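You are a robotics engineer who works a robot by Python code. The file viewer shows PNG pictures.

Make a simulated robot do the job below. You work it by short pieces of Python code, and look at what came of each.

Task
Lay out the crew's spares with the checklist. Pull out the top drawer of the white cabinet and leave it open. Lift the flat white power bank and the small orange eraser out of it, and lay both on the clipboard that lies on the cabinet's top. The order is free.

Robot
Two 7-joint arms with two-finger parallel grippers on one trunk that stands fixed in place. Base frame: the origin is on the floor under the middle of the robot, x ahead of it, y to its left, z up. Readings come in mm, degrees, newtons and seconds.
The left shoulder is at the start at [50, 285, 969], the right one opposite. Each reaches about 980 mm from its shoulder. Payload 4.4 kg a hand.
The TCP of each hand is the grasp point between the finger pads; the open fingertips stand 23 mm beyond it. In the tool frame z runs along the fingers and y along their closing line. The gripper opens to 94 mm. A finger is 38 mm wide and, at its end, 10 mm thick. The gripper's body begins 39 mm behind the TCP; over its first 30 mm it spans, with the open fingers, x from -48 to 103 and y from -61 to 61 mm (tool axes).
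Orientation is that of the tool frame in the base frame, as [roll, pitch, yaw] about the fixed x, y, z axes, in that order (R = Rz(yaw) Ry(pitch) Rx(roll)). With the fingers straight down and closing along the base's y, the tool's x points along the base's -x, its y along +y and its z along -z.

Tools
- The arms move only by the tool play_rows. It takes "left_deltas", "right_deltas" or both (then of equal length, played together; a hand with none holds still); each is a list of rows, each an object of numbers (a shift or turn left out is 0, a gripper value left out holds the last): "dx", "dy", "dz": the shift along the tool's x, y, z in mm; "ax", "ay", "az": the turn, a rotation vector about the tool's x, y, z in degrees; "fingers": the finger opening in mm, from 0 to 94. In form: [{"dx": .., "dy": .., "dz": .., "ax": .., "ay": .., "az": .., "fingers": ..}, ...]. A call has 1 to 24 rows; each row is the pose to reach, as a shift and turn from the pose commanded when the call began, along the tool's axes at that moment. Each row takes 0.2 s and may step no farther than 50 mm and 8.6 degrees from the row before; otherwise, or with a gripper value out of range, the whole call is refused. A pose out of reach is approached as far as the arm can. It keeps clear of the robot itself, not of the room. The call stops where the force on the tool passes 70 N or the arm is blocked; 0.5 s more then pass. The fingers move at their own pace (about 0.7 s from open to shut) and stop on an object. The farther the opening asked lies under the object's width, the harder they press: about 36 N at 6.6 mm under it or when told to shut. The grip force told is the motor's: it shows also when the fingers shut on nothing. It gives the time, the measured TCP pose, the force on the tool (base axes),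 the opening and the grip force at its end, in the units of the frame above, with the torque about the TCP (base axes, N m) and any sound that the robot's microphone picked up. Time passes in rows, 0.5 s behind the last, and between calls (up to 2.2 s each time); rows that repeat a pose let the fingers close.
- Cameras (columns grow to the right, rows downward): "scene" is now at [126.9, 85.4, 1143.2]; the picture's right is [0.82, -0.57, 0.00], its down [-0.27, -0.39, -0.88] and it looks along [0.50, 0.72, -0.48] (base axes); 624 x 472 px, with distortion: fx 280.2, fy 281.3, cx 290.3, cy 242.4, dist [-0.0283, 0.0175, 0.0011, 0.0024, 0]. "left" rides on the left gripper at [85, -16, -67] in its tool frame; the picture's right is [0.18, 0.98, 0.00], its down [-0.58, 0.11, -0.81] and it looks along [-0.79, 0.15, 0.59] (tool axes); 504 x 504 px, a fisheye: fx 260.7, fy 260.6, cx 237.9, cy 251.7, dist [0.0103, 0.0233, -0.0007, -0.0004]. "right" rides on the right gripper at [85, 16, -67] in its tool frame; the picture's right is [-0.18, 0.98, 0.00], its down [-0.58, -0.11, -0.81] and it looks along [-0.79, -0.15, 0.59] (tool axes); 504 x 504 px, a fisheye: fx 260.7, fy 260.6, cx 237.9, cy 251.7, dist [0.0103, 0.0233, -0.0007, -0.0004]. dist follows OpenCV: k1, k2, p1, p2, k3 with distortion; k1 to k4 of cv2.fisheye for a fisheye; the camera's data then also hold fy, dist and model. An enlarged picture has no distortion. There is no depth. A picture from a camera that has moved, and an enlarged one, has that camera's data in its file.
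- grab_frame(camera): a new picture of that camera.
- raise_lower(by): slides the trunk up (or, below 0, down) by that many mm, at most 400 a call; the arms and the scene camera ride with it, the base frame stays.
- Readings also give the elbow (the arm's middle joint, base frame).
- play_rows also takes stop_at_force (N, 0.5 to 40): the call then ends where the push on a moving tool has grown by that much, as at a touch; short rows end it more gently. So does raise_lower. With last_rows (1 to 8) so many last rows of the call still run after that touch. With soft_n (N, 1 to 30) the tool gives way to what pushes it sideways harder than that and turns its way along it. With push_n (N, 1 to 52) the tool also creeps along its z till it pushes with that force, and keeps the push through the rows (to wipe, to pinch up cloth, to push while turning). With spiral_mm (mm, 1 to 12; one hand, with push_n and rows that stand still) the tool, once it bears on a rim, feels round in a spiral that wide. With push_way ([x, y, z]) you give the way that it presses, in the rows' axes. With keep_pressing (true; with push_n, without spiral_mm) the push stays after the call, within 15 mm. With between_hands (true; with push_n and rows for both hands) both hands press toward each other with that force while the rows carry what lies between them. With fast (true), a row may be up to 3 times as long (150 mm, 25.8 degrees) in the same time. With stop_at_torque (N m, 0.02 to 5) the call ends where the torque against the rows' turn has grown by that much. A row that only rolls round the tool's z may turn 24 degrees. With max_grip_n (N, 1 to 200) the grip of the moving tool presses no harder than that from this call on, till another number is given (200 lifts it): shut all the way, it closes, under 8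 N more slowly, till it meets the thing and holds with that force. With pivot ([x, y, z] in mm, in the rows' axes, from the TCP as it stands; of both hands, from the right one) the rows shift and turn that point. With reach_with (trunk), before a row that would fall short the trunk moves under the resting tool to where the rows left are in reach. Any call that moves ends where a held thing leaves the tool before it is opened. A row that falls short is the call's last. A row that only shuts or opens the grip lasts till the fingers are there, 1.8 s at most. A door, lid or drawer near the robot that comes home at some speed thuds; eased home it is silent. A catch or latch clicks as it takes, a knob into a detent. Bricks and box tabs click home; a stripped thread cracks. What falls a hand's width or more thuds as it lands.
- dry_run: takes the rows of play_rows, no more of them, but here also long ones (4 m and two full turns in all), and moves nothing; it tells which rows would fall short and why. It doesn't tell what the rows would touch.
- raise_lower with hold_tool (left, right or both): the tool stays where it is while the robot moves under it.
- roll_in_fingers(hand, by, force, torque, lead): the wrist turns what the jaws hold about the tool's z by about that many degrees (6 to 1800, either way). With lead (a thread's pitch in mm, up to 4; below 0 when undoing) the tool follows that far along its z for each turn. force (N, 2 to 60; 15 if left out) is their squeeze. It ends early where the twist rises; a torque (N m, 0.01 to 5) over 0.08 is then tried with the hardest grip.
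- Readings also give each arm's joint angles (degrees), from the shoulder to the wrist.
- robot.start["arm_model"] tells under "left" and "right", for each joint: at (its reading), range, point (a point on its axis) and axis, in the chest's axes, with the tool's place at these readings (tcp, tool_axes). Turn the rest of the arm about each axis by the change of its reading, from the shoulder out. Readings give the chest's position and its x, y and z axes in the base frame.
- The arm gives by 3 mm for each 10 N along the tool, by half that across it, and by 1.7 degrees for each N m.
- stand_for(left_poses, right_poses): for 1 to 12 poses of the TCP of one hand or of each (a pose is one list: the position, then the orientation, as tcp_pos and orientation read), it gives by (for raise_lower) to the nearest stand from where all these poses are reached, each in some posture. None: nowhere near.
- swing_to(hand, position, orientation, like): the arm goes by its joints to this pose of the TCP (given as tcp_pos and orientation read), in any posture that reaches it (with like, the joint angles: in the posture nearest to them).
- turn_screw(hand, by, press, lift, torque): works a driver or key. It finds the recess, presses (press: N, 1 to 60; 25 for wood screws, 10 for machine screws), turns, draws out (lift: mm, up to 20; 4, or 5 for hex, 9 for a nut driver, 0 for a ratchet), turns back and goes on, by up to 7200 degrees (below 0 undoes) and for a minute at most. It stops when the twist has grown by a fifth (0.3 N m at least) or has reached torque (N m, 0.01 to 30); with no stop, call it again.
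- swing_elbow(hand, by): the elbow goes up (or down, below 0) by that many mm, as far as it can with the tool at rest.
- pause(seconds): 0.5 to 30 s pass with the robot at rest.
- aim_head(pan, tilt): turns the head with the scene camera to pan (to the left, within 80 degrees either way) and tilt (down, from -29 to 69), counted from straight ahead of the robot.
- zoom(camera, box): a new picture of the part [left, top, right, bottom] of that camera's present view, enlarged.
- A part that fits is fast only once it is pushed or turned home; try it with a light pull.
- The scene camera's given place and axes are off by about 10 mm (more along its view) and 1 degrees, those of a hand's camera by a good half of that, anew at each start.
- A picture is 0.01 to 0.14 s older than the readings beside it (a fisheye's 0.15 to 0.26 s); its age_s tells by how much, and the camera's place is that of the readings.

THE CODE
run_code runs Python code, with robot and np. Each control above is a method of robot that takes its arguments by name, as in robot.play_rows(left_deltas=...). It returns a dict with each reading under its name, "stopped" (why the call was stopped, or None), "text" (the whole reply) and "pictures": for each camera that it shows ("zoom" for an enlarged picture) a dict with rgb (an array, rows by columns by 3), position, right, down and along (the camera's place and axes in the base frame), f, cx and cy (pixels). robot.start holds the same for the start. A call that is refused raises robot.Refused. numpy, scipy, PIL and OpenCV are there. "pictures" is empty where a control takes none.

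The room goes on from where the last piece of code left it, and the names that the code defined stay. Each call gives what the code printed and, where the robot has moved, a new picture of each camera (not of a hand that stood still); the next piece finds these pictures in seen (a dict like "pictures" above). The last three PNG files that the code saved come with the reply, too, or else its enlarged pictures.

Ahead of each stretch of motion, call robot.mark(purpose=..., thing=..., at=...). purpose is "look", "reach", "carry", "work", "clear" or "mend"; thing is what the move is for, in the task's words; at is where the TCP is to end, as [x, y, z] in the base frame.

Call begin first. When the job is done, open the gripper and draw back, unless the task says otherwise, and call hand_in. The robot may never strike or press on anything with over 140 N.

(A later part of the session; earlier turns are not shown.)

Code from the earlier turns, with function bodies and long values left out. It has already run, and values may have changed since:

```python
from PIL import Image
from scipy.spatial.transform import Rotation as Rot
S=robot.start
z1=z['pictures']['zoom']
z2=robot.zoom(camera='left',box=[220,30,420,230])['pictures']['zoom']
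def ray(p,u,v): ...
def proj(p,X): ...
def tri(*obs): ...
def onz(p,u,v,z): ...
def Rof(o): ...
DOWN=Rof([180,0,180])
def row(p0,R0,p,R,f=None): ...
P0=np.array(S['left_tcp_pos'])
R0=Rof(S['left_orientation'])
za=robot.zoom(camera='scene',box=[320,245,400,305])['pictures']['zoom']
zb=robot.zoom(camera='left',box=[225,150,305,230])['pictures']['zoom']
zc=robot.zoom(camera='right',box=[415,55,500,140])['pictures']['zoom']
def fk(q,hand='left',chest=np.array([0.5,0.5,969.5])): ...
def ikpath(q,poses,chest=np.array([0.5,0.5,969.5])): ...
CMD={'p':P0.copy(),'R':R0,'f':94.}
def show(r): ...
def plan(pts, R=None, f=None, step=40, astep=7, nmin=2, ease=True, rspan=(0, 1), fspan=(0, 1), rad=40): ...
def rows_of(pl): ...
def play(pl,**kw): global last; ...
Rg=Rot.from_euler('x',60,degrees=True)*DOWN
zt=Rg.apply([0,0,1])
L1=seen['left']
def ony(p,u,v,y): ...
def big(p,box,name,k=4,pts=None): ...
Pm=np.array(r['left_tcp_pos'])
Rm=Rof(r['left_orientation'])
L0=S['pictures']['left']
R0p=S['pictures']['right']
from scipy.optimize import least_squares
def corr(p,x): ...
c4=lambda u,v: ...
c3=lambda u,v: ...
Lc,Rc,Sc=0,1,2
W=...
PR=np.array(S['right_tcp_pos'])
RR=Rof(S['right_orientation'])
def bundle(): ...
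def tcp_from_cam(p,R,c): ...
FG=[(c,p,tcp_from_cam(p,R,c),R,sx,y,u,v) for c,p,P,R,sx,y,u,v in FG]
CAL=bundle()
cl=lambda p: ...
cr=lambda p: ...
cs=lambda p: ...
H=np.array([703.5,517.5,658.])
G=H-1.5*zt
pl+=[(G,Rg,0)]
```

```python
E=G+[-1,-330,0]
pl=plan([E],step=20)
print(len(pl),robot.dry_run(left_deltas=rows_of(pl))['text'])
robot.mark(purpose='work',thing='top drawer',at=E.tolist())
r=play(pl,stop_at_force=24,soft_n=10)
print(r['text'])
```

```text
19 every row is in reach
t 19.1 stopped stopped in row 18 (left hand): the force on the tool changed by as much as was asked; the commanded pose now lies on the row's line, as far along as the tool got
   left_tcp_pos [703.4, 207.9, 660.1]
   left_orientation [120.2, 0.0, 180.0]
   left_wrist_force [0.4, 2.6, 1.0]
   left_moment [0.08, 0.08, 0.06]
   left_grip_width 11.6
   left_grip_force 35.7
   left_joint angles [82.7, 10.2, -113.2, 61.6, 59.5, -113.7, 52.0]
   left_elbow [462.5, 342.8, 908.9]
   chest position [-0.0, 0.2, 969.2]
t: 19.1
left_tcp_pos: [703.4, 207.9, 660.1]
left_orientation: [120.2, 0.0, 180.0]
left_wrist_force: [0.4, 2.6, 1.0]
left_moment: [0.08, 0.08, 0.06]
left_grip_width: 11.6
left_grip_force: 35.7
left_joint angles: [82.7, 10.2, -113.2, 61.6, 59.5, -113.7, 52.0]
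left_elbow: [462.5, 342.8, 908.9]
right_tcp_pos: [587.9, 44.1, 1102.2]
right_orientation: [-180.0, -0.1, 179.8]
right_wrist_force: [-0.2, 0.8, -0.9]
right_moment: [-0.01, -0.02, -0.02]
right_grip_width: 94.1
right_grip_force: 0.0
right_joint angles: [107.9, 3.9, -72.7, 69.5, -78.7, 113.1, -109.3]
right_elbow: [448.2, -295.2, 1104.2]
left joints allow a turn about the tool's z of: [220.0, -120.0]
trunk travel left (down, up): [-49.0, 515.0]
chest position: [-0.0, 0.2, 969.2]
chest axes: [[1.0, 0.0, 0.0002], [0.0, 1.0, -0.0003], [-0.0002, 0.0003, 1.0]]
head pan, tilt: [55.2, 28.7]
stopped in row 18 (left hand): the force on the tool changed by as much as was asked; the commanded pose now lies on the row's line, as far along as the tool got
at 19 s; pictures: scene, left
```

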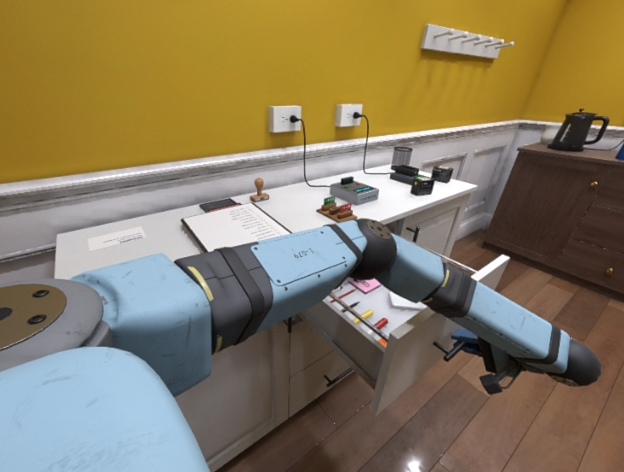

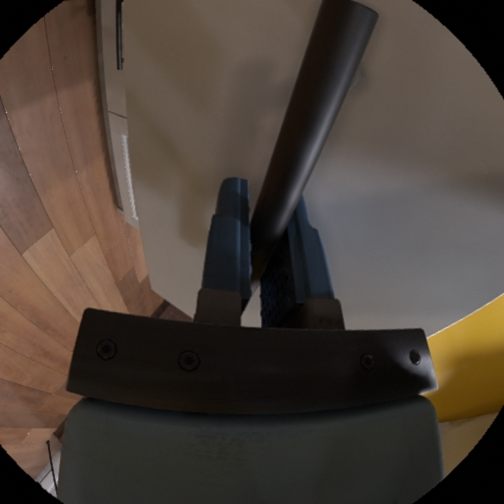

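```python
R2=robot.grab_frame(camera='right')['pictures']['right']
s2=robot.zoom(camera='scene',box=[290,220,530,400])['pictures']['zoom']
r2=robot.zoom(camera='right',box=[300,0,504,204])['pictures']['zoom']
Image.fromarray(R2['rgb']).save('a.png');big(s2,(0,0,624,468),'b.png',2);big(r2,(0,0,504,504),'c.png',2)
```

```text
at 19 s; pictures: a.png, b.png, c.png
```

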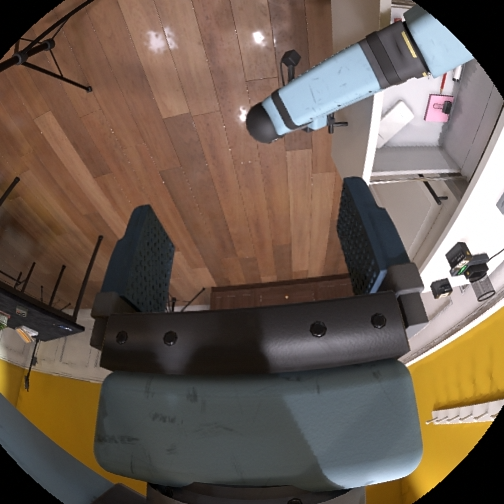

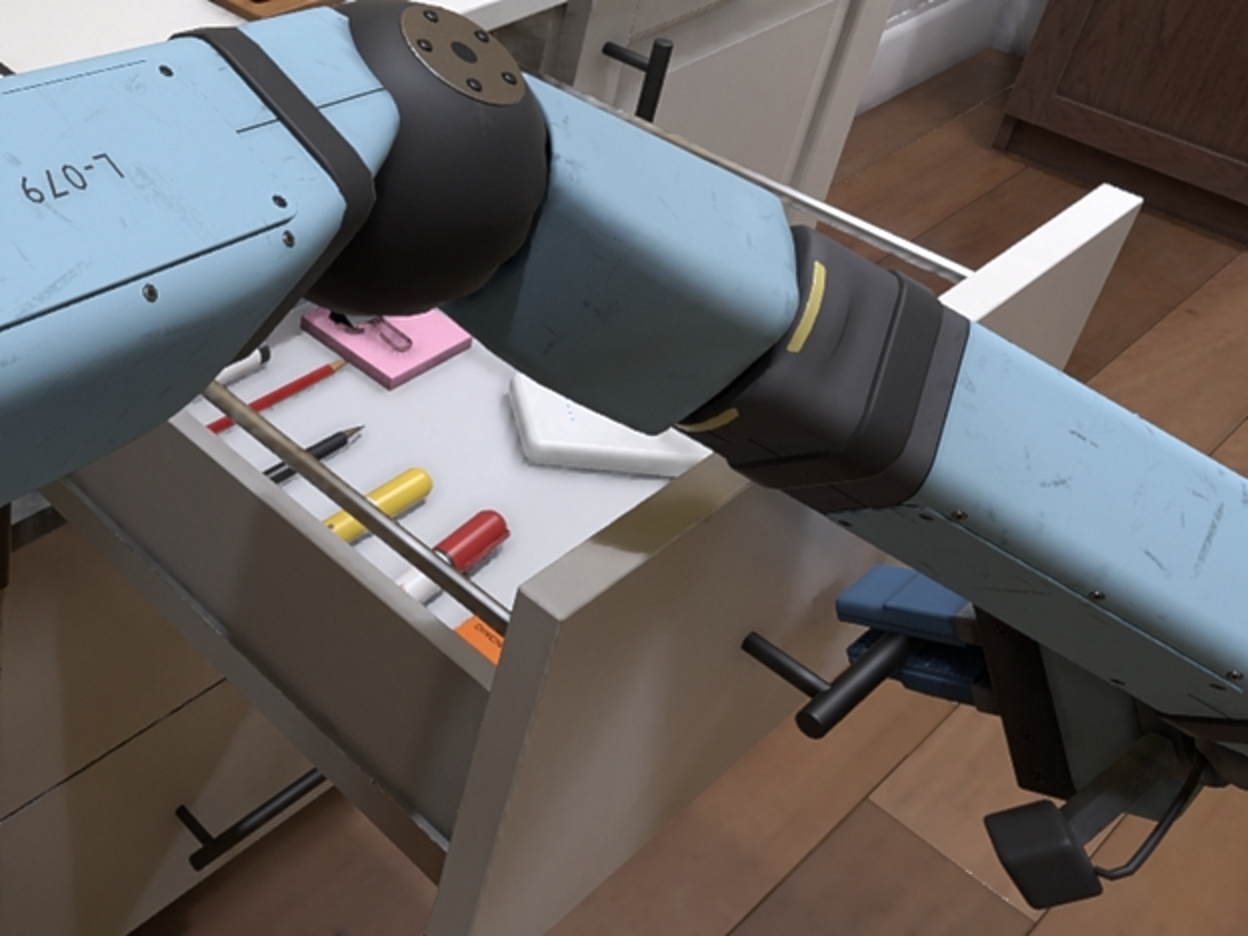

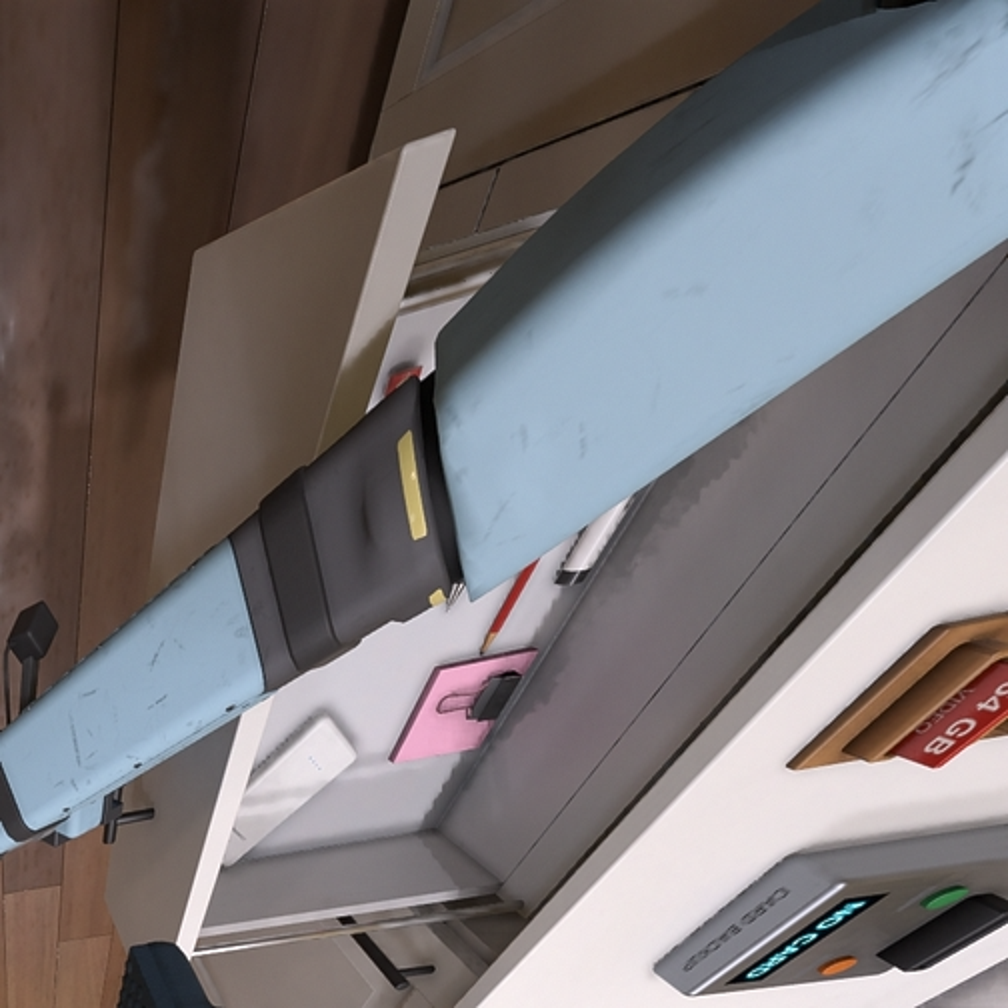

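```python
h=lambda p,u,v:(p,u/2-.25,v/2-.25)
A=cs(s2);B=cr(r2)
print('front top near outer',tri(h(A,556,619),h(B,404,146)))
print('front top near inner',tri(h(A,520,589),h(B,456,129)))
print('front top far inner',tri(h(A,1106,183),h(B,193,955)))
print('handle far end',tri(h(B,110,838),h(A,905,640)))
print('pink corner',tri(h(A,389,378),h(B,437,667)))
print('pink corner2',tri(h(A,471,338),h(B,393,763)))
print('pencil tip',tri(h(A,347,362),h(B,481,653)))
print('pen tip',tri(h(A,364,426),h(B,447,606)))
print('bank corner a',tri(h(A,528,443),h(B,325,714)))
print('bank corner b',tri(h(A,511,377),h(B,357,757)))
for n,(u,v) in dict(er=(455,630),er2=(476,616),red=(493,522),yel=(420,480)).items(): print(n,onz(*h(A,u,v),572))
for n,(u,v) in dict(b1=(325,712),b2=(358,757),b3=(226,868),b4=(245,785),fc=(437,830),f2=(225,860)).items(): print(n,onz(*h(B,u,v),572))
print('bank edge',onz(*h(A,700,461),572))
print('rail near',ony(*h(A,508,620),266),'side top near',ony(*h(A,492,690),266),ony(*h(A,497,668),266),'rail far',ony(*h(A,972,277),266))
```

```text
front top near outer (array([473.4, 247.2, 773.7]), [0.7, 0.7])
front top near inner (array([473.6, 262.5, 774.9]), [1.5, 1.5])
front top far inner (array([781.4, 228.7, 845. ]), [0.5, 0.5])
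handle far end (array([863.5, 249.2, 513.2]), [4.5, 4.5])
pink corner (array([720.6, 502. , 584.8]), [2.9, 2.9])
pink corner2 (array([800.4, 506.3, 580.8]), [0.0, 0.0])
pencil tip (array([718.3, 534.9, 579.3]), [0.2, 0.2])
pen tip (array([676.7, 482.9, 584.4]), [1.2, 1.2])
bank corner a (array([739. , 416.5, 588.4]), [1.8, 1.8])
bank corner b (array([786. , 465.2, 583.8]), [0.2, 0.2])
er [612.2 361.6 572. ]
er2 [628.1 361.4 572. ]
red [688.9 399.  572. ]
yel [681.4 443.7 572. ]
b1 [743.7 423.7 572. ]
b2 [792.2 474.8 572. ]
b3 [894.8 379.1 572. ]
b4 [799.4 370.  572. ]
fc [890.5 601.2 572. ]
f2 [883.9 374.8 572. ]
bank edge [827.7 362.4 572. ]
rail near [480.2 266.  750.7] side top near [481.6 266.  714. ] [481.1 266.  725.8] rail far [806.8 266.  766.3]
at 19 s; pictures: none, as the robot has not moved
```

```python
def down(yaw): return Rot.from_euler('z',yaw,degrees=True)*DOWN
p=CMD['p'].copy()
robot.mark(purpose='clear',thing='top drawer handle',at=(p-42*zt).tolist())
Rb=Rot.from_euler('x',54,degrees=True)*DOWN
pl=[(p,CMD['R'],40)];CMD['f']=40
pl+=plan([p-42*zt],Rb,step=20)
print(robot.dry_run(left_deltas=rows_of(pl))['text'])
r=play(pl)
hov=np.array([805,402,790.])
pl=plan([[712,160,860],[795,385,875],hov],down(-38),90,step=42,rad=70,fspan=(.3,.9))
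t=robot.dry_run(left_deltas=rows_of(pl))['text'];print(len(pl),t)
for pp,RR_,f in pl: print(pp,pp+RR_.apply([0,f/2+10,23]),pp+RR_.apply([103,61,-39]))
```

```text
every row is in reach
t 20.8 stopped None
   left_tcp_pos [704.0, 172.9, 680.9]
   left_orientation [125.9, -0.2, -180.0]
   left_wrist_force [-0.3, 0.1, 0.0]
   left_moment [-0.01, 0.01, 0.02]
   left_grip_width 39.3
   left_grip_force 0.1
   left_joint angles [87.3, 7.2, -116.5, 61.9, 69.6, -110.0, 54.2]
   left_elbow [469.9, 319.5, 940.2]
   chest position [-1.0, 0.2, 968.4]
14 every row is in reach
[703.8 171.  689.1] [704.2 207.4 699.3] [601.2 177.5 761.8]
[704.9 169.5 713. ] [706.7 206.3 721.5] [603.9 182.7 786.9]
[706.9 166.9 752.9] [710.7 204.1 758.4] [608.8 191.2 828.1]
[708.8 164.4 792.8] [714.8 201.7 795.3] [614.3 199.7 868.2]
[713.7 170.2 831.7] [721.9 208.1 831.8] [623.4 216.2 906.5]
[725.3 196.9 857.9] [736.4 237.1 856.6] [639.7 253.4 931. ]
[739.1 233.6 864.9] [753.4 275.8 861.8] [658.7 300.  935.4]
[753.  271.1 867.4] [770.7 315.2 862. ] [678.2 347.  934.4]
[766.8 308.5 869.9] [788.2 354.1 861.7] [698.  393.3 932.6]
[780.7 346.  870.2] [805.9 392.6 858.7] [718.2 439.  927.7]
[794.1 380.5 856.5] [823.3 427.7 841.3] [738.2 480.9 908. ]
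[801.3 395.8 821.2] [833.8 441.8 801.7] [752.2 502.7 866. ]
[804.1 400.4 797.8] [837.6 444.5 775.7] [759.1 510.8 838.3]
[805. 402. 790.] [838.9 445.3 767. ] [761.4 513.5 829. ]
at 21 s; pictures: scene, left
```

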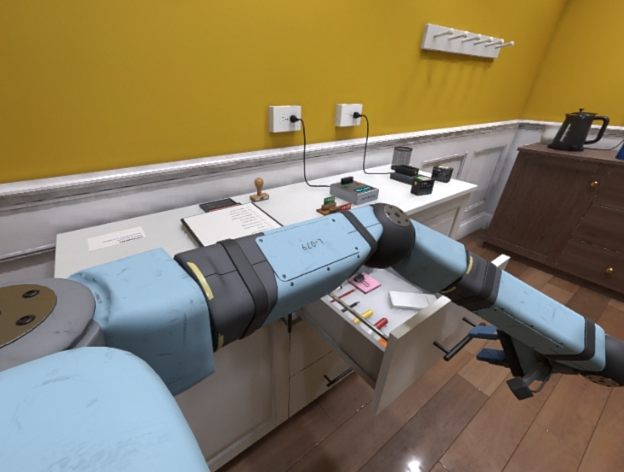

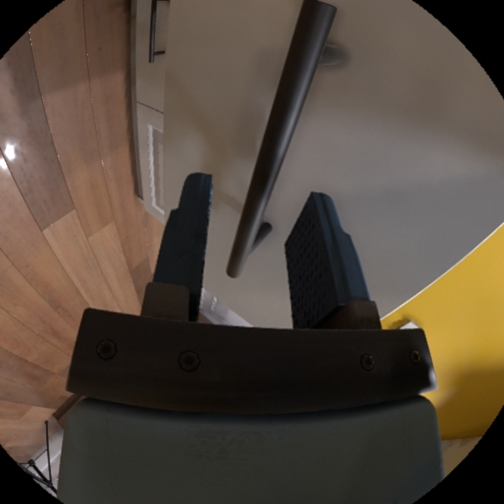

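```python
s3=robot.zoom(camera='scene',box=[335,265,455,355])['pictures']['zoom']
r3=robot.zoom(camera='right',box=[360,80,460,180])['pictures']['zoom']
big(s3,(0,0,624,468),'b.png',2);big(r3,(0,0,504,504),'c.png',2)
```

```text
at 21 s; pictures: b.png, c.png
```

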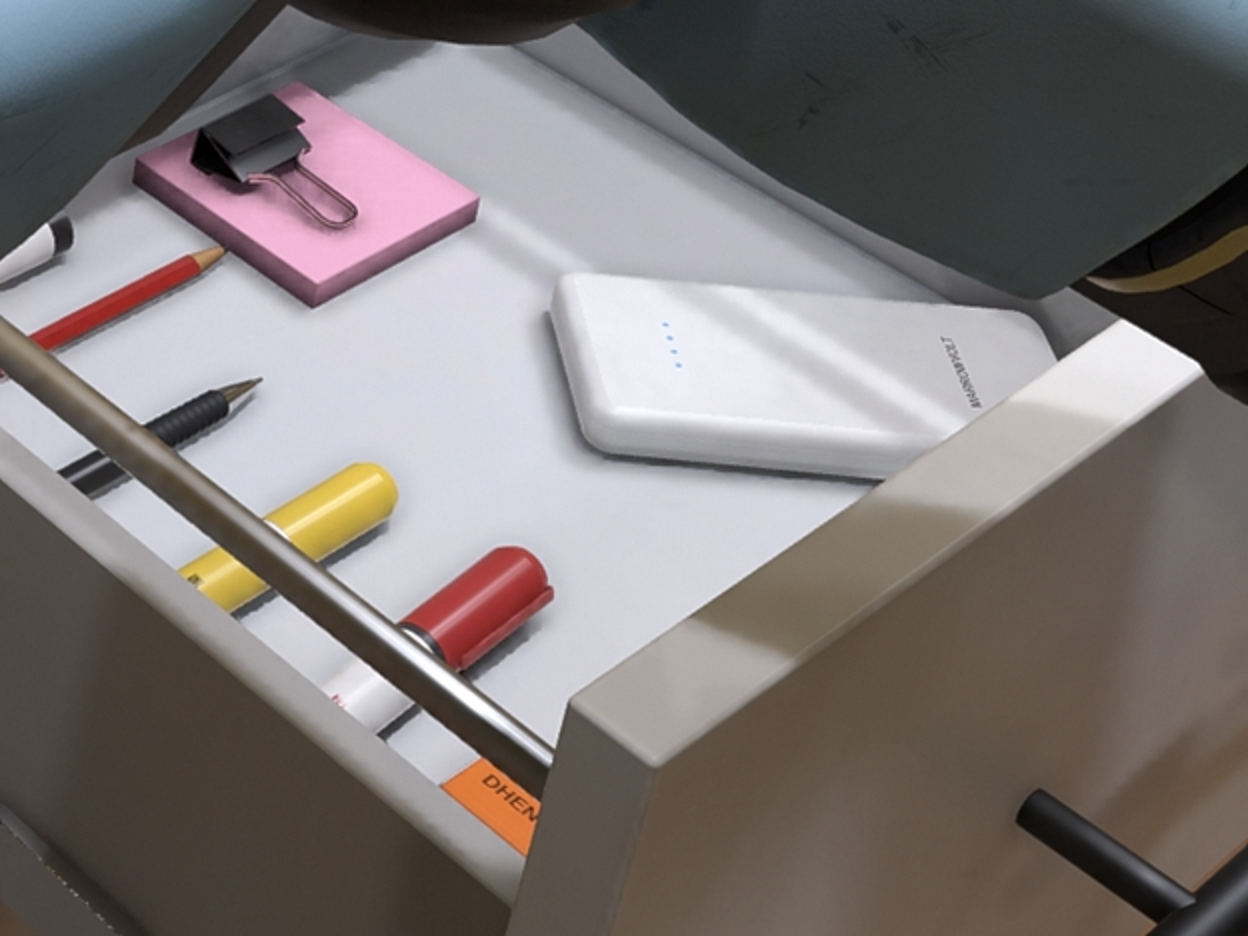

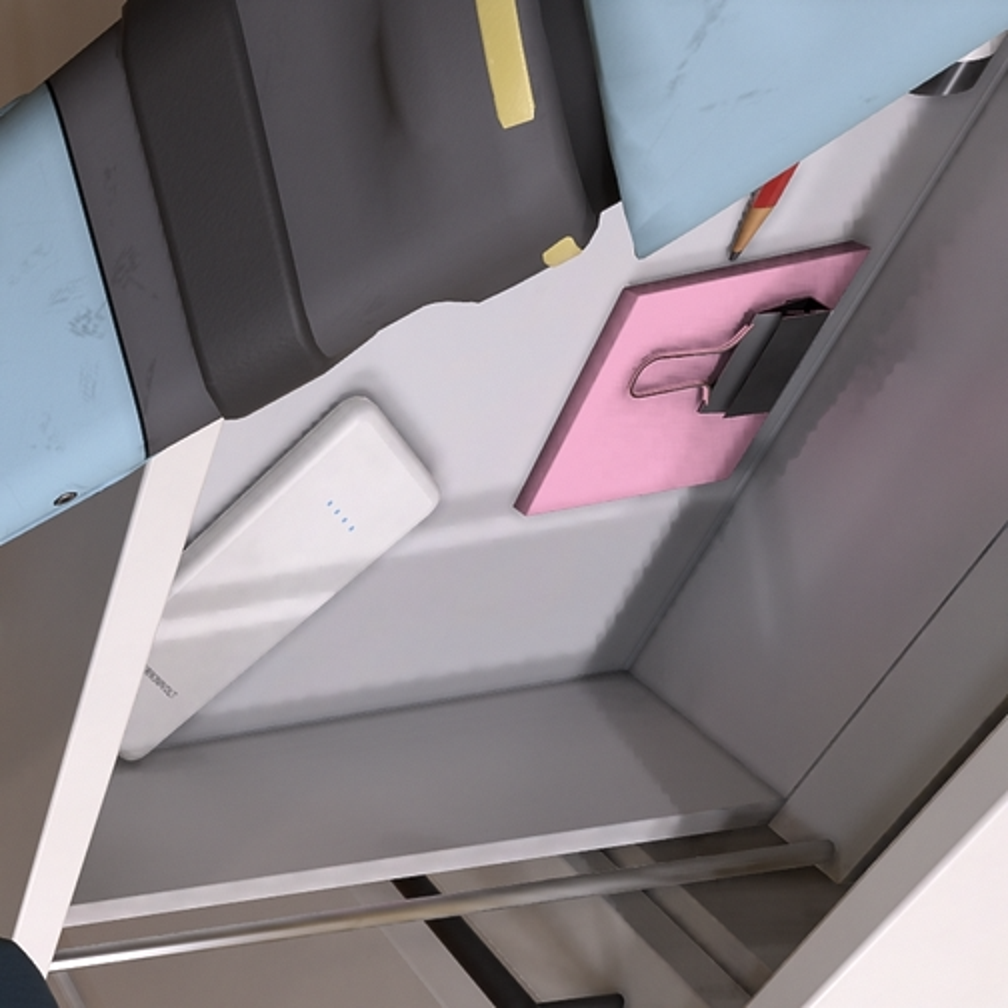

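```python
A=cs(s3);B=cr(r3)
print('led1',tri(h(A,679,365),h(B,330,503)),'led4',tri(h(A,665,325),h(B,352,528)))
print('T',tri(h(A,946,337),h(B,175,696)))
print('pink',tri(h(A,317,288),h(B,636,292)),tri(h(A,480,197),h(B,526,516)),'bottom',tri(h(A,314,307),h(B,624,287)),tri(h(A,476,218),h(B,514,507)))
for u,v in [(560,272),(1035,310),(585,420),(920,447)]:print(onz(*h(A,u,v),588))
for u,v in [(362,390),(444,497),(128,768),(190,555)]:print(onz(*h(B,u,v),586))
print('er',onz(*h(A,441,785),586),onz(*h(A,484,759),586))
```

```text
led1 (array([776.1, 414.9, 590.3]), [0.4, 0.4]) led4 (array([788.5, 428.6, 589.9]), [0.4, 0.4])
T (array([851.1, 377.9, 591. ]), [0.2, 0.2])
pink (array([723.6, 503.1, 582.7]), [0.9, 0.9]) (array([800.7, 504.5, 583.1]), [0.6, 0.6]) bottom (array([724. , 503.2, 575.1]), [0.8, 0.8]) (array([800. , 503.7, 575.3]), [0.9, 0.9])
[785.5 463.6 588. ]
[888.7 371.7 588. ]
[736.8 417.3 588. ]
[805.5 356.9 588. ]
[736.8 412.1 586. ]
[784.6 463.4 586. ]
[888.7 369.5 586. ]
[788.9 365.9 586. ]
er [600.3 355.1 586. ] [615.6 354.4 586. ]
at 21 s; pictures: none, as the robot has not moved
```

```python
hov=np.array([803,401.5,715.])
pl=plan([[712,160,855],[800,398,870],hov],down(-41.7),88,step=42,rad=70,fspan=(.3,.85),rspan=(0,.85))
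t=robot.dry_run(left_deltas=rows_of(pl+[(np.array([803,401.5,600]),down(-41.7),88)]))['text'];print(len(pl),t)
robot.mark(purpose='reach',thing='flat white power bank',at=hov.tolist())
if t.startswith('every'): r=play(pl)
```

```text
16 every row is in reach
t 24.4 stopped None
   left_tcp_pos [802.5, 403.1, 714.3]
   left_orientation [179.9, -0.2, 138.3]
   left_wrist_force [0.2, 0.0, -0.7]
   left_moment [-0.01, 0.02, 0.03]
   left_grip_width 88.1
   left_grip_force 0.1
   left_joint angles [86.4, 31.4, -98.6, 47.0, 94.7, -80.4, -26.1]
   left_elbow [416.7, 486.1, 943.9]
   chest position [0.3, 0.6, 969.0]
at 24 s; pictures: scene, left
```

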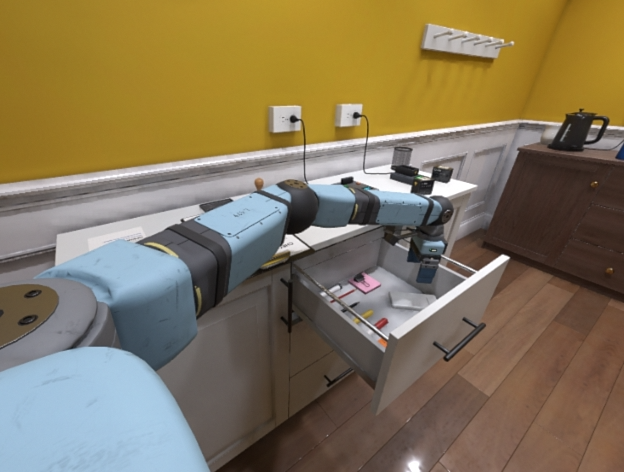

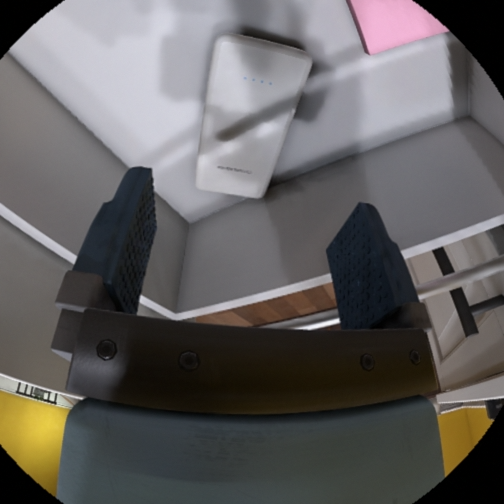

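```python
L4=seen['left']
l4=robot.zoom(camera='left',box=[160,20,370,230])['pictures']['zoom']
big(l4,(0,0,504,504),'a.png',2)
r4=robot.zoom(camera='right',box=[330,0,504,190])['pictures']['zoom']
big(r4,(0,0,r4['rgb'].shape[1],r4['rgb'].shape[0]),'b.png',2)
s4=robot.zoom(camera='scene',box=[290,180,530,360])['pictures']['zoom']
big(s4,(0,0,624,468),'c.png',2)
```

```text
at 24 s; pictures: a.png, b.png, c.png
```

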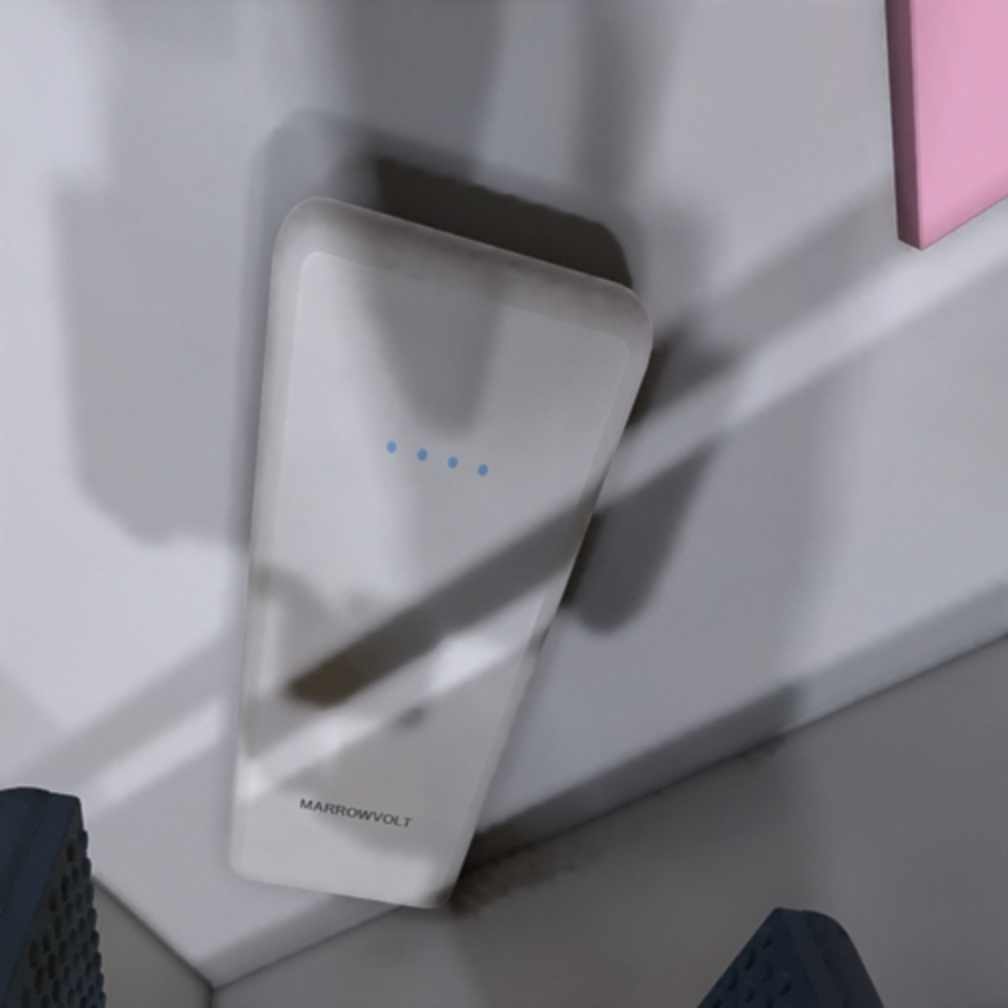

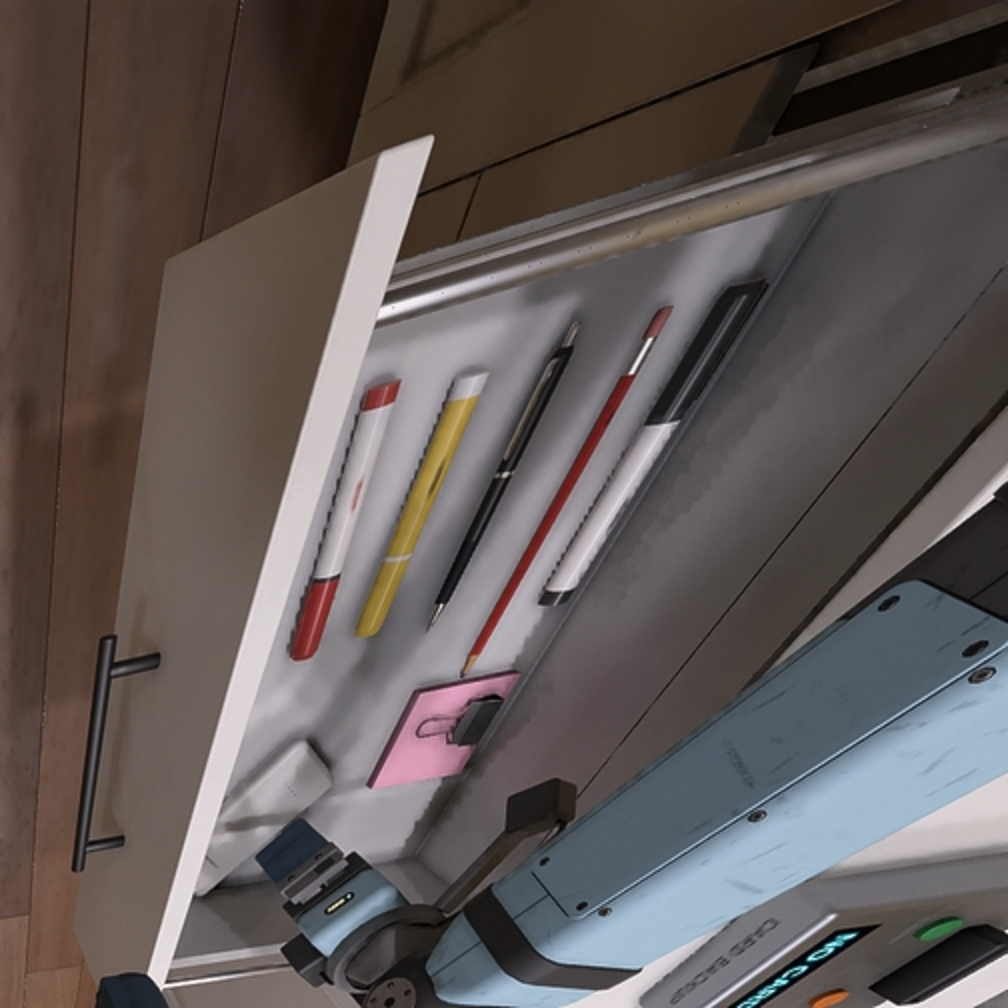

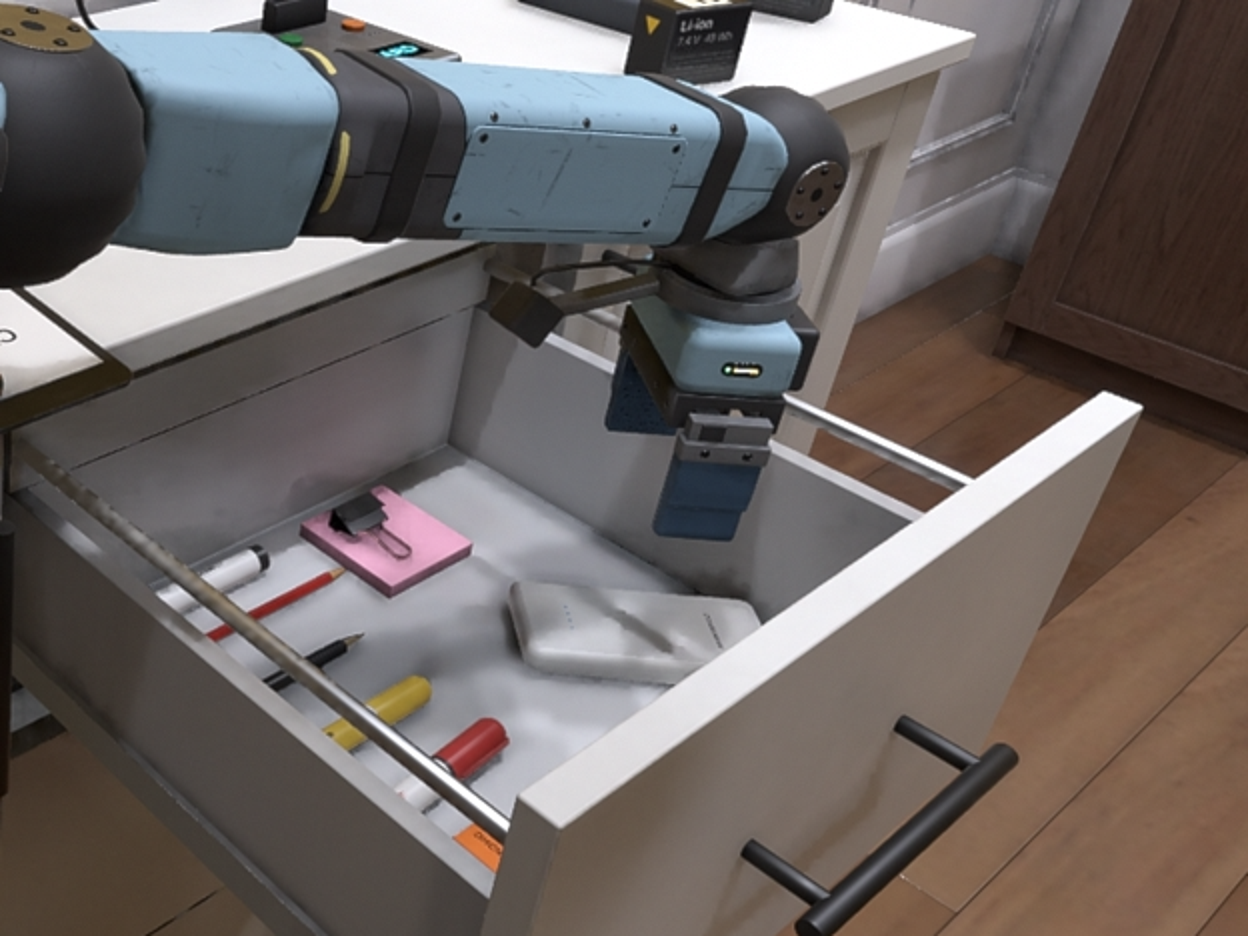

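```python
W['led1']=[(Sc,*h(s3,679,365)),(Rc,*h(r3,330,503)),(Lc,*h(l4,391,447))]
W['led4']=[(Sc,*h(s3,665,325)),(Rc,*h(r3,352,528)),(Lc,*h(l4,483,470))]
W['pinkT']=[(Sc,*h(s3,480,197)),(Rc,*h(r3,526,516)),(Lc,*h(l4,921,250))]
W['pinkB']=[(Sc,*h(s3,476,218)),(Rc,*h(r3,514,507)),(Lc,*h(l4,898,240))]
W['T']=[(Sc,*h(s3,947,338)),(Rc,*h(r3,174,695)),(Lc,*h(l4,408,822))]
CAL=bundle()
C=cl(l4)
for zz in (588,591):
    e=[onz(*h(C,u,v),zz) for u,v in [(304,248),(634,338),(240,872),(445,900)]];print(e,np.mean(e,0))
    e=[onz(*h(C,u,v),zz-4) for u,v in [(270,280),(645,370),(231,850),(456,882)]];print(e,np.mean(e,0))
print('wall',[onz(*h(C,u,v),575) for u,v in [(213,990),(600,808),(1000,640)]])
```

```text
cost 17.47028869512977 [[-5.37, -4.16, 7.96, -0.03, -0.63, -0.05], [-5.55, -3.44, -9.27, -0.17, 0.07, 0.01], [3.08, 0.42, -3.8, -0.43, 0.7, -0.16]] [18.2 22.9  0.6]
h1n [618.7 518.3 657.6] [0.1, 0.0, 0.1]
h1f [786.9 516.3 658.7] [0.1, 0.7, 0.4, 0.3]
p1n [637.3 555.8 658.5] [0.3, 0.0, 0.2]
p1f [766.5 555.3 658.1] [0.1, 0.1, 0.4, 0.1]
h2f [784.6 517.7 423. ] [0.2, 0.2, 0.3, 0.1]
p2f [766.3 555.8 421.7] [0.4, 0.1, 0.1, 0.2]
h3f [785.7 521.1 181.1] [0.1, 0.1, 0.1, 0.1]
p3f [767.2 558.2 180.5] [0.2, 1.0, 0.2, 0.3]
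h2n [618.7 518.2 421.6] [0.5, 0.3, 0.4]
h3n [620.5 521.2 182. ] [0.1, 0.1, 0.2]
knob [2518.2   91.   194.9] [0.2, 0.2]
pap [295.8 529.9 802.1] [0.0, 0.0]
pap2 [508.5 529.1 800.6] [0.0, 0.0]
F0 [1242.8  166.9    0.1] [0.5, 0.4]
F1 [1243.8  301.5   -0.1] [0.4, 0.3]
F2 [1413.3  437.6   -0. ] [0.7, 0.6]
F3 [2043.5  156.9    0. ] [0.2, 0.2]
F4 [2040.6   26.7    0.1] [0.8, 0.6]
F5 [1825.3  442.9    0. ] [0.5, 0.4]
led1 [774.5 415.3 589.8] [0.1, 0.3, 0.1]
led4 [786.8 428.6 589.7] [0.0, 0.2, 0.1]
pinkT [798.5 503.6 584. ] [0.1, 0.2, 0.0]
pinkB [798. 503. 576.] [0.2, 0.2, 0.0]
T [849.2 377.7 589.7] [0.2, 0.2, 0.1]
[0.5, 0.9, 1.4, 0.5, 0.4, 1.2, 1.1, 0.4, 0.4, 0.3, 0.2]
[array([744.3, 416.3, 588. ]), array([783.4, 459.1, 588. ]), array([839.9, 327.1, 588. ]), array([880.2, 373.2, 588. ])] [812.  393.9 588. ]
[array([744.8, 408.6, 584. ]), array([790. , 459.9, 584. ]), array([834.6, 327.5, 584. ]), array([878.9, 377.8, 584. ])] [812.1 393.4 584. ]
[array([744.1, 416.7, 591. ]), array([782.5, 458.8, 591. ]), array([838.1, 328.9, 591. ]), array([877.8, 374.3, 591. ])] [810.6 394.7 591. ]
[array([744.6, 409.1, 587. ]), array([789. , 459.6, 587. ]), array([833. , 329.2, 587. ]), array([876.5, 378.8, 587. ])] [810.8 394.2 587. ]
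wall [array([885.1, 277. , 575. ]), array([883.1, 422.3, 575. ]), array([887.2, 519.6, 575. ])]
at 24 s; pictures: none, as the robot has not moved
```

```python
G1=np.array([802.,402.,601.])
robot.mark(purpose='reach',thing='flat white power bank',at=G1.tolist())
r=play(plan([G1],down(-42.2),88,step=22),stop_at_force=8)
if not r['stopped']:
    r=play([(G1,CMD['R'],50)])
```

```text
t 29.4 stopped None
   left_tcp_pos [800.8, 402.0, 600.4]
   left_orientation [179.8, -0.3, 137.9]
   left_wrist_force [0.0, -0.5, -0.3]
   left_moment [0.0, 0.0, 0.0]
   left_grip_width 88.1
   left_grip_force 0.1
   left_joint angles [77.2, 26.6, -98.1, 37.6, 93.8, -72.7, -30.9]
   left_elbow [422.0, 457.5, 882.7]
   chest position [0.2, 0.6, 968.9]
t 30.1 stopped None
   left_tcp_pos [803.3, 404.0, 602.1]
   left_orientation [179.9, -0.3, 137.9]
   left_wrist_force [1.0, 0.1, 0.1]
   left_mean force [0.15, -0.02, 0.03]
   left_moment [0.0, 0.03, -0.03]
   left_grip_width 67.8
   left_grip_force 36.3
   left_joint angles [77.3, 26.6, -98.0, 37.4, 93.8, -72.9, -31.1]
   left_elbow [422.0, 457.5, 882.7]
   chest position [0.2, 0.6, 969.0]
at 30 s; pictures: scene, left
```

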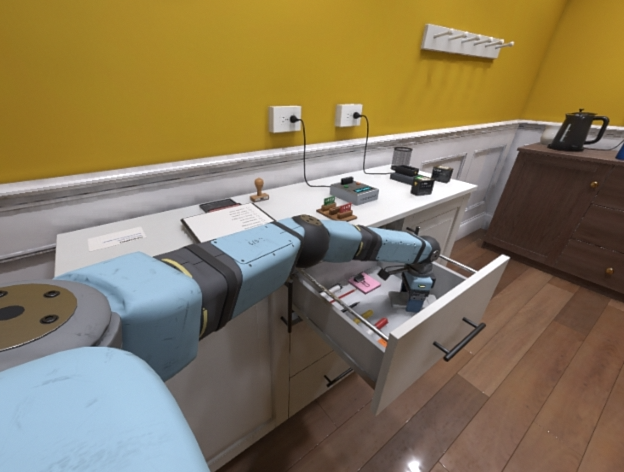

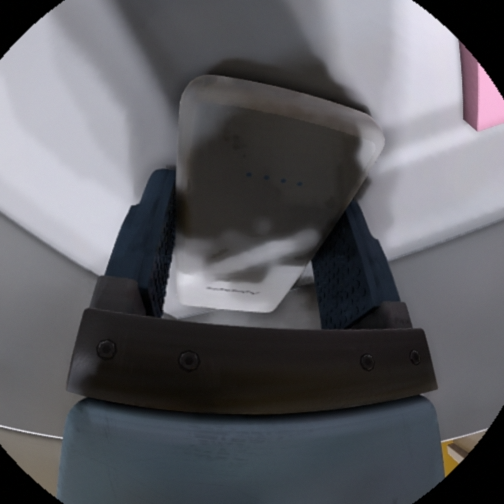

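```python
s5=robot.zoom(camera='scene',box=[170,170,310,275])['pictures']['zoom']
big(s5,(0,0,624,468),'a.png',2);big(z2,(0,0,504,504),'b.png',2);big(L0,(280,20,504,260),'c.png',5)
```

```text
at 30 s; pictures: a.png, b.png, c.png
```

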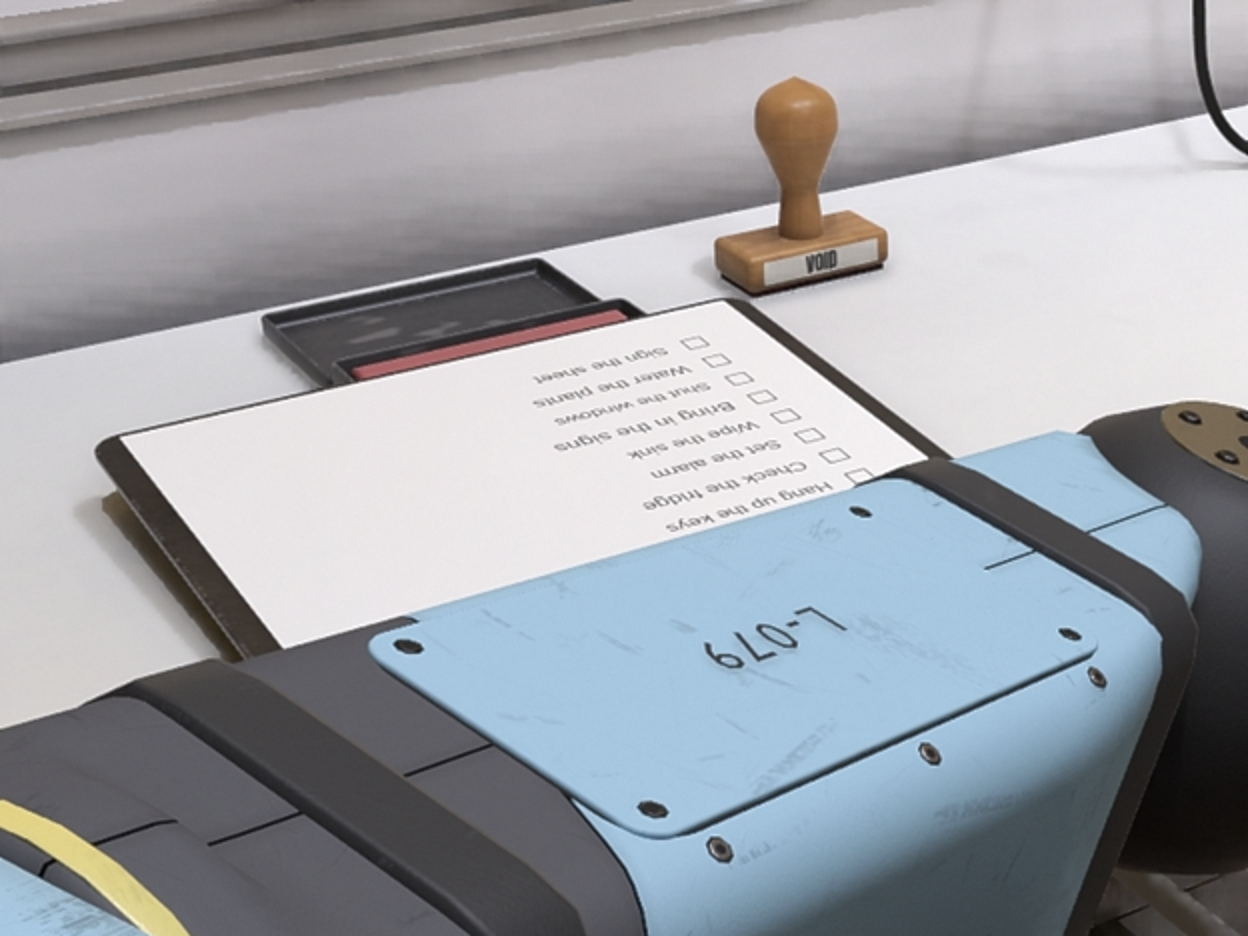

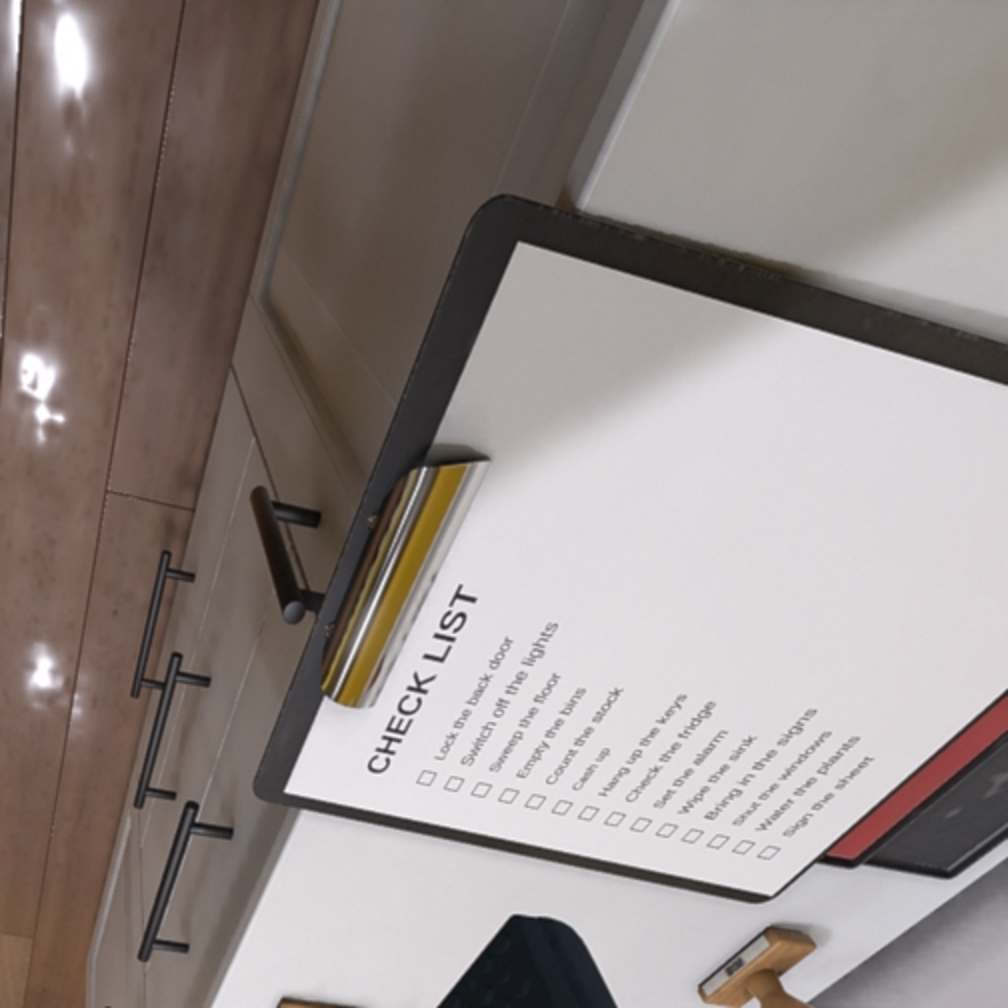

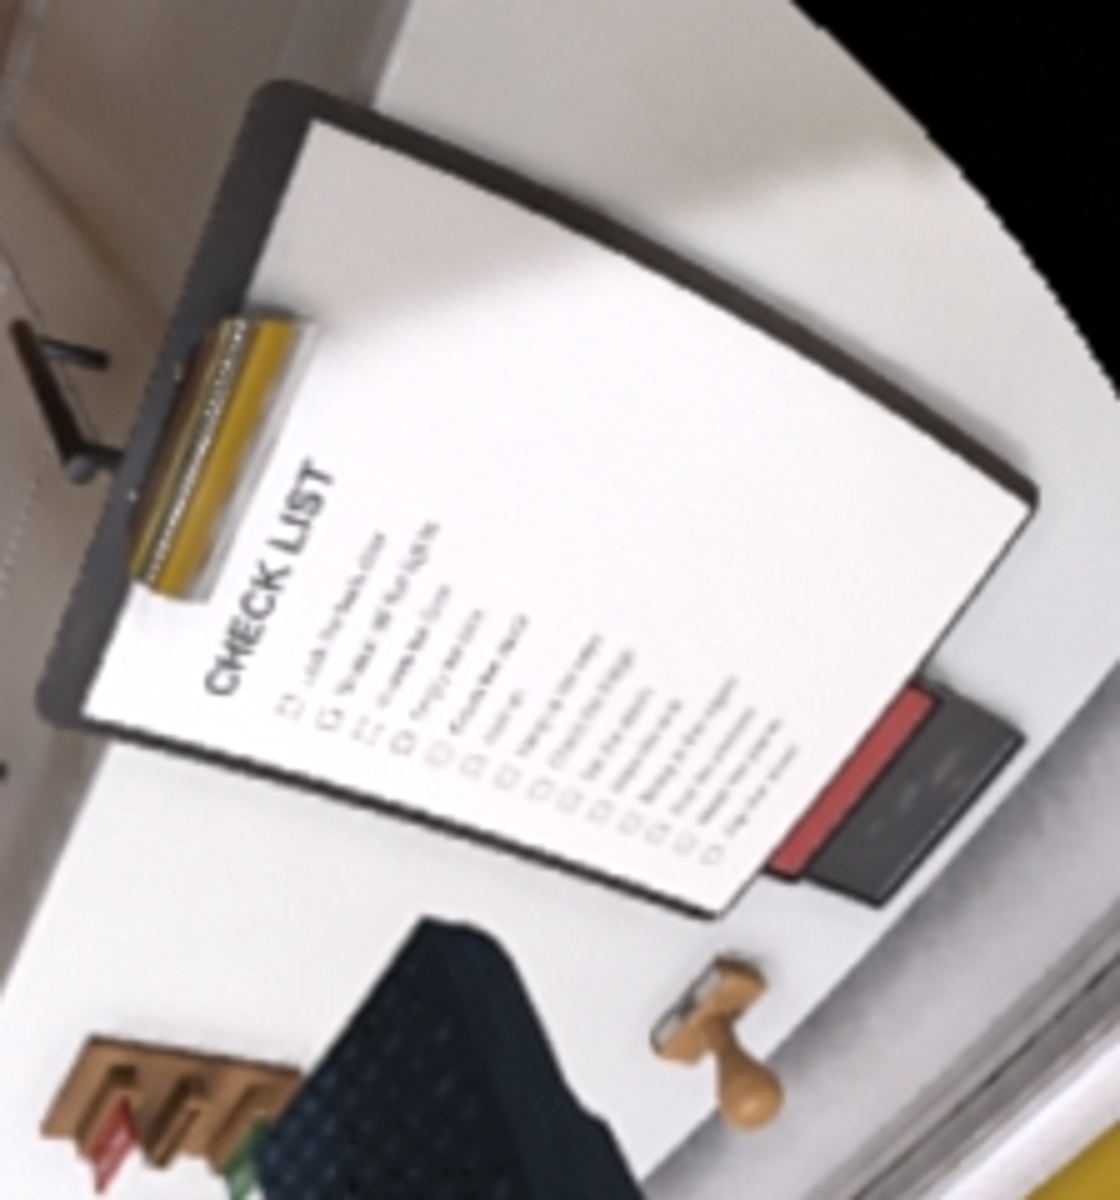

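```python
A=cs(s5);C=cl(z2);C0=cl(L0);A1=cs(z1)
c5=lambda u,v:(C0,u/5+279.5,v/5+19.5)
T=[tri(h(A,723,300),h(C,768,896)),tri(h(A,119,437),c5(1028,510)),tri((A1,134,231),h(C,518,241)),tri((A1,293,174),h(C,286,793)),
 tri(h(A,695,343),h(C,769,852)),tri(h(A,834,456),h(C,617,819)),tri(h(A,762,397),h(C,693,836))]
for t in T:print(t)
Q=np.array([t[0] for t in T]);co=np.linalg.lstsq(np.c_[Q[:,:2]-[400,680],np.ones(len(Q))],Q[:,2],rcond=None)[0];print(co.round(4).tolist(),np.degrees(np.arctan(co[:2])))
print('pad lid corner',tri(h(A,541,259),h(C,950,876)),'pad',tri(h(A,622,300),h(C,858,866)),'stamp base',tri(h(A,750,296),h(C,768,928)))
```

```text
(array([502.8, 815.9, 828.7]), [0.8, 0.8])
(array([295.7, 820. , 826.8]), [1.7, 1.7])
(array([295.6, 529.3, 802.6]), [0.0, 0.0])
(array([509. , 531. , 799.2]), [0.8, 0.8])
(array([479.1, 794. , 825.3]), [0.0, 0.0])
(array([481., 706., 816.]), [0.4, 0.4])
(array([480. , 749.6, 821. ]), [0.1, 0.1])
[-0.0042, 0.0933, 814.7557] [-0.2  5.3]
pad lid corner (array([479.4, 919.2, 817. ]), [0.0, 0.0]) pad (array([481.7, 856.7, 820.1]), [0.6, 0.6]) stamp base (array([539.6, 865.4, 806.5]), [1.0, 1.0])
at 30 s; pictures: none, as the robot has not moved
```

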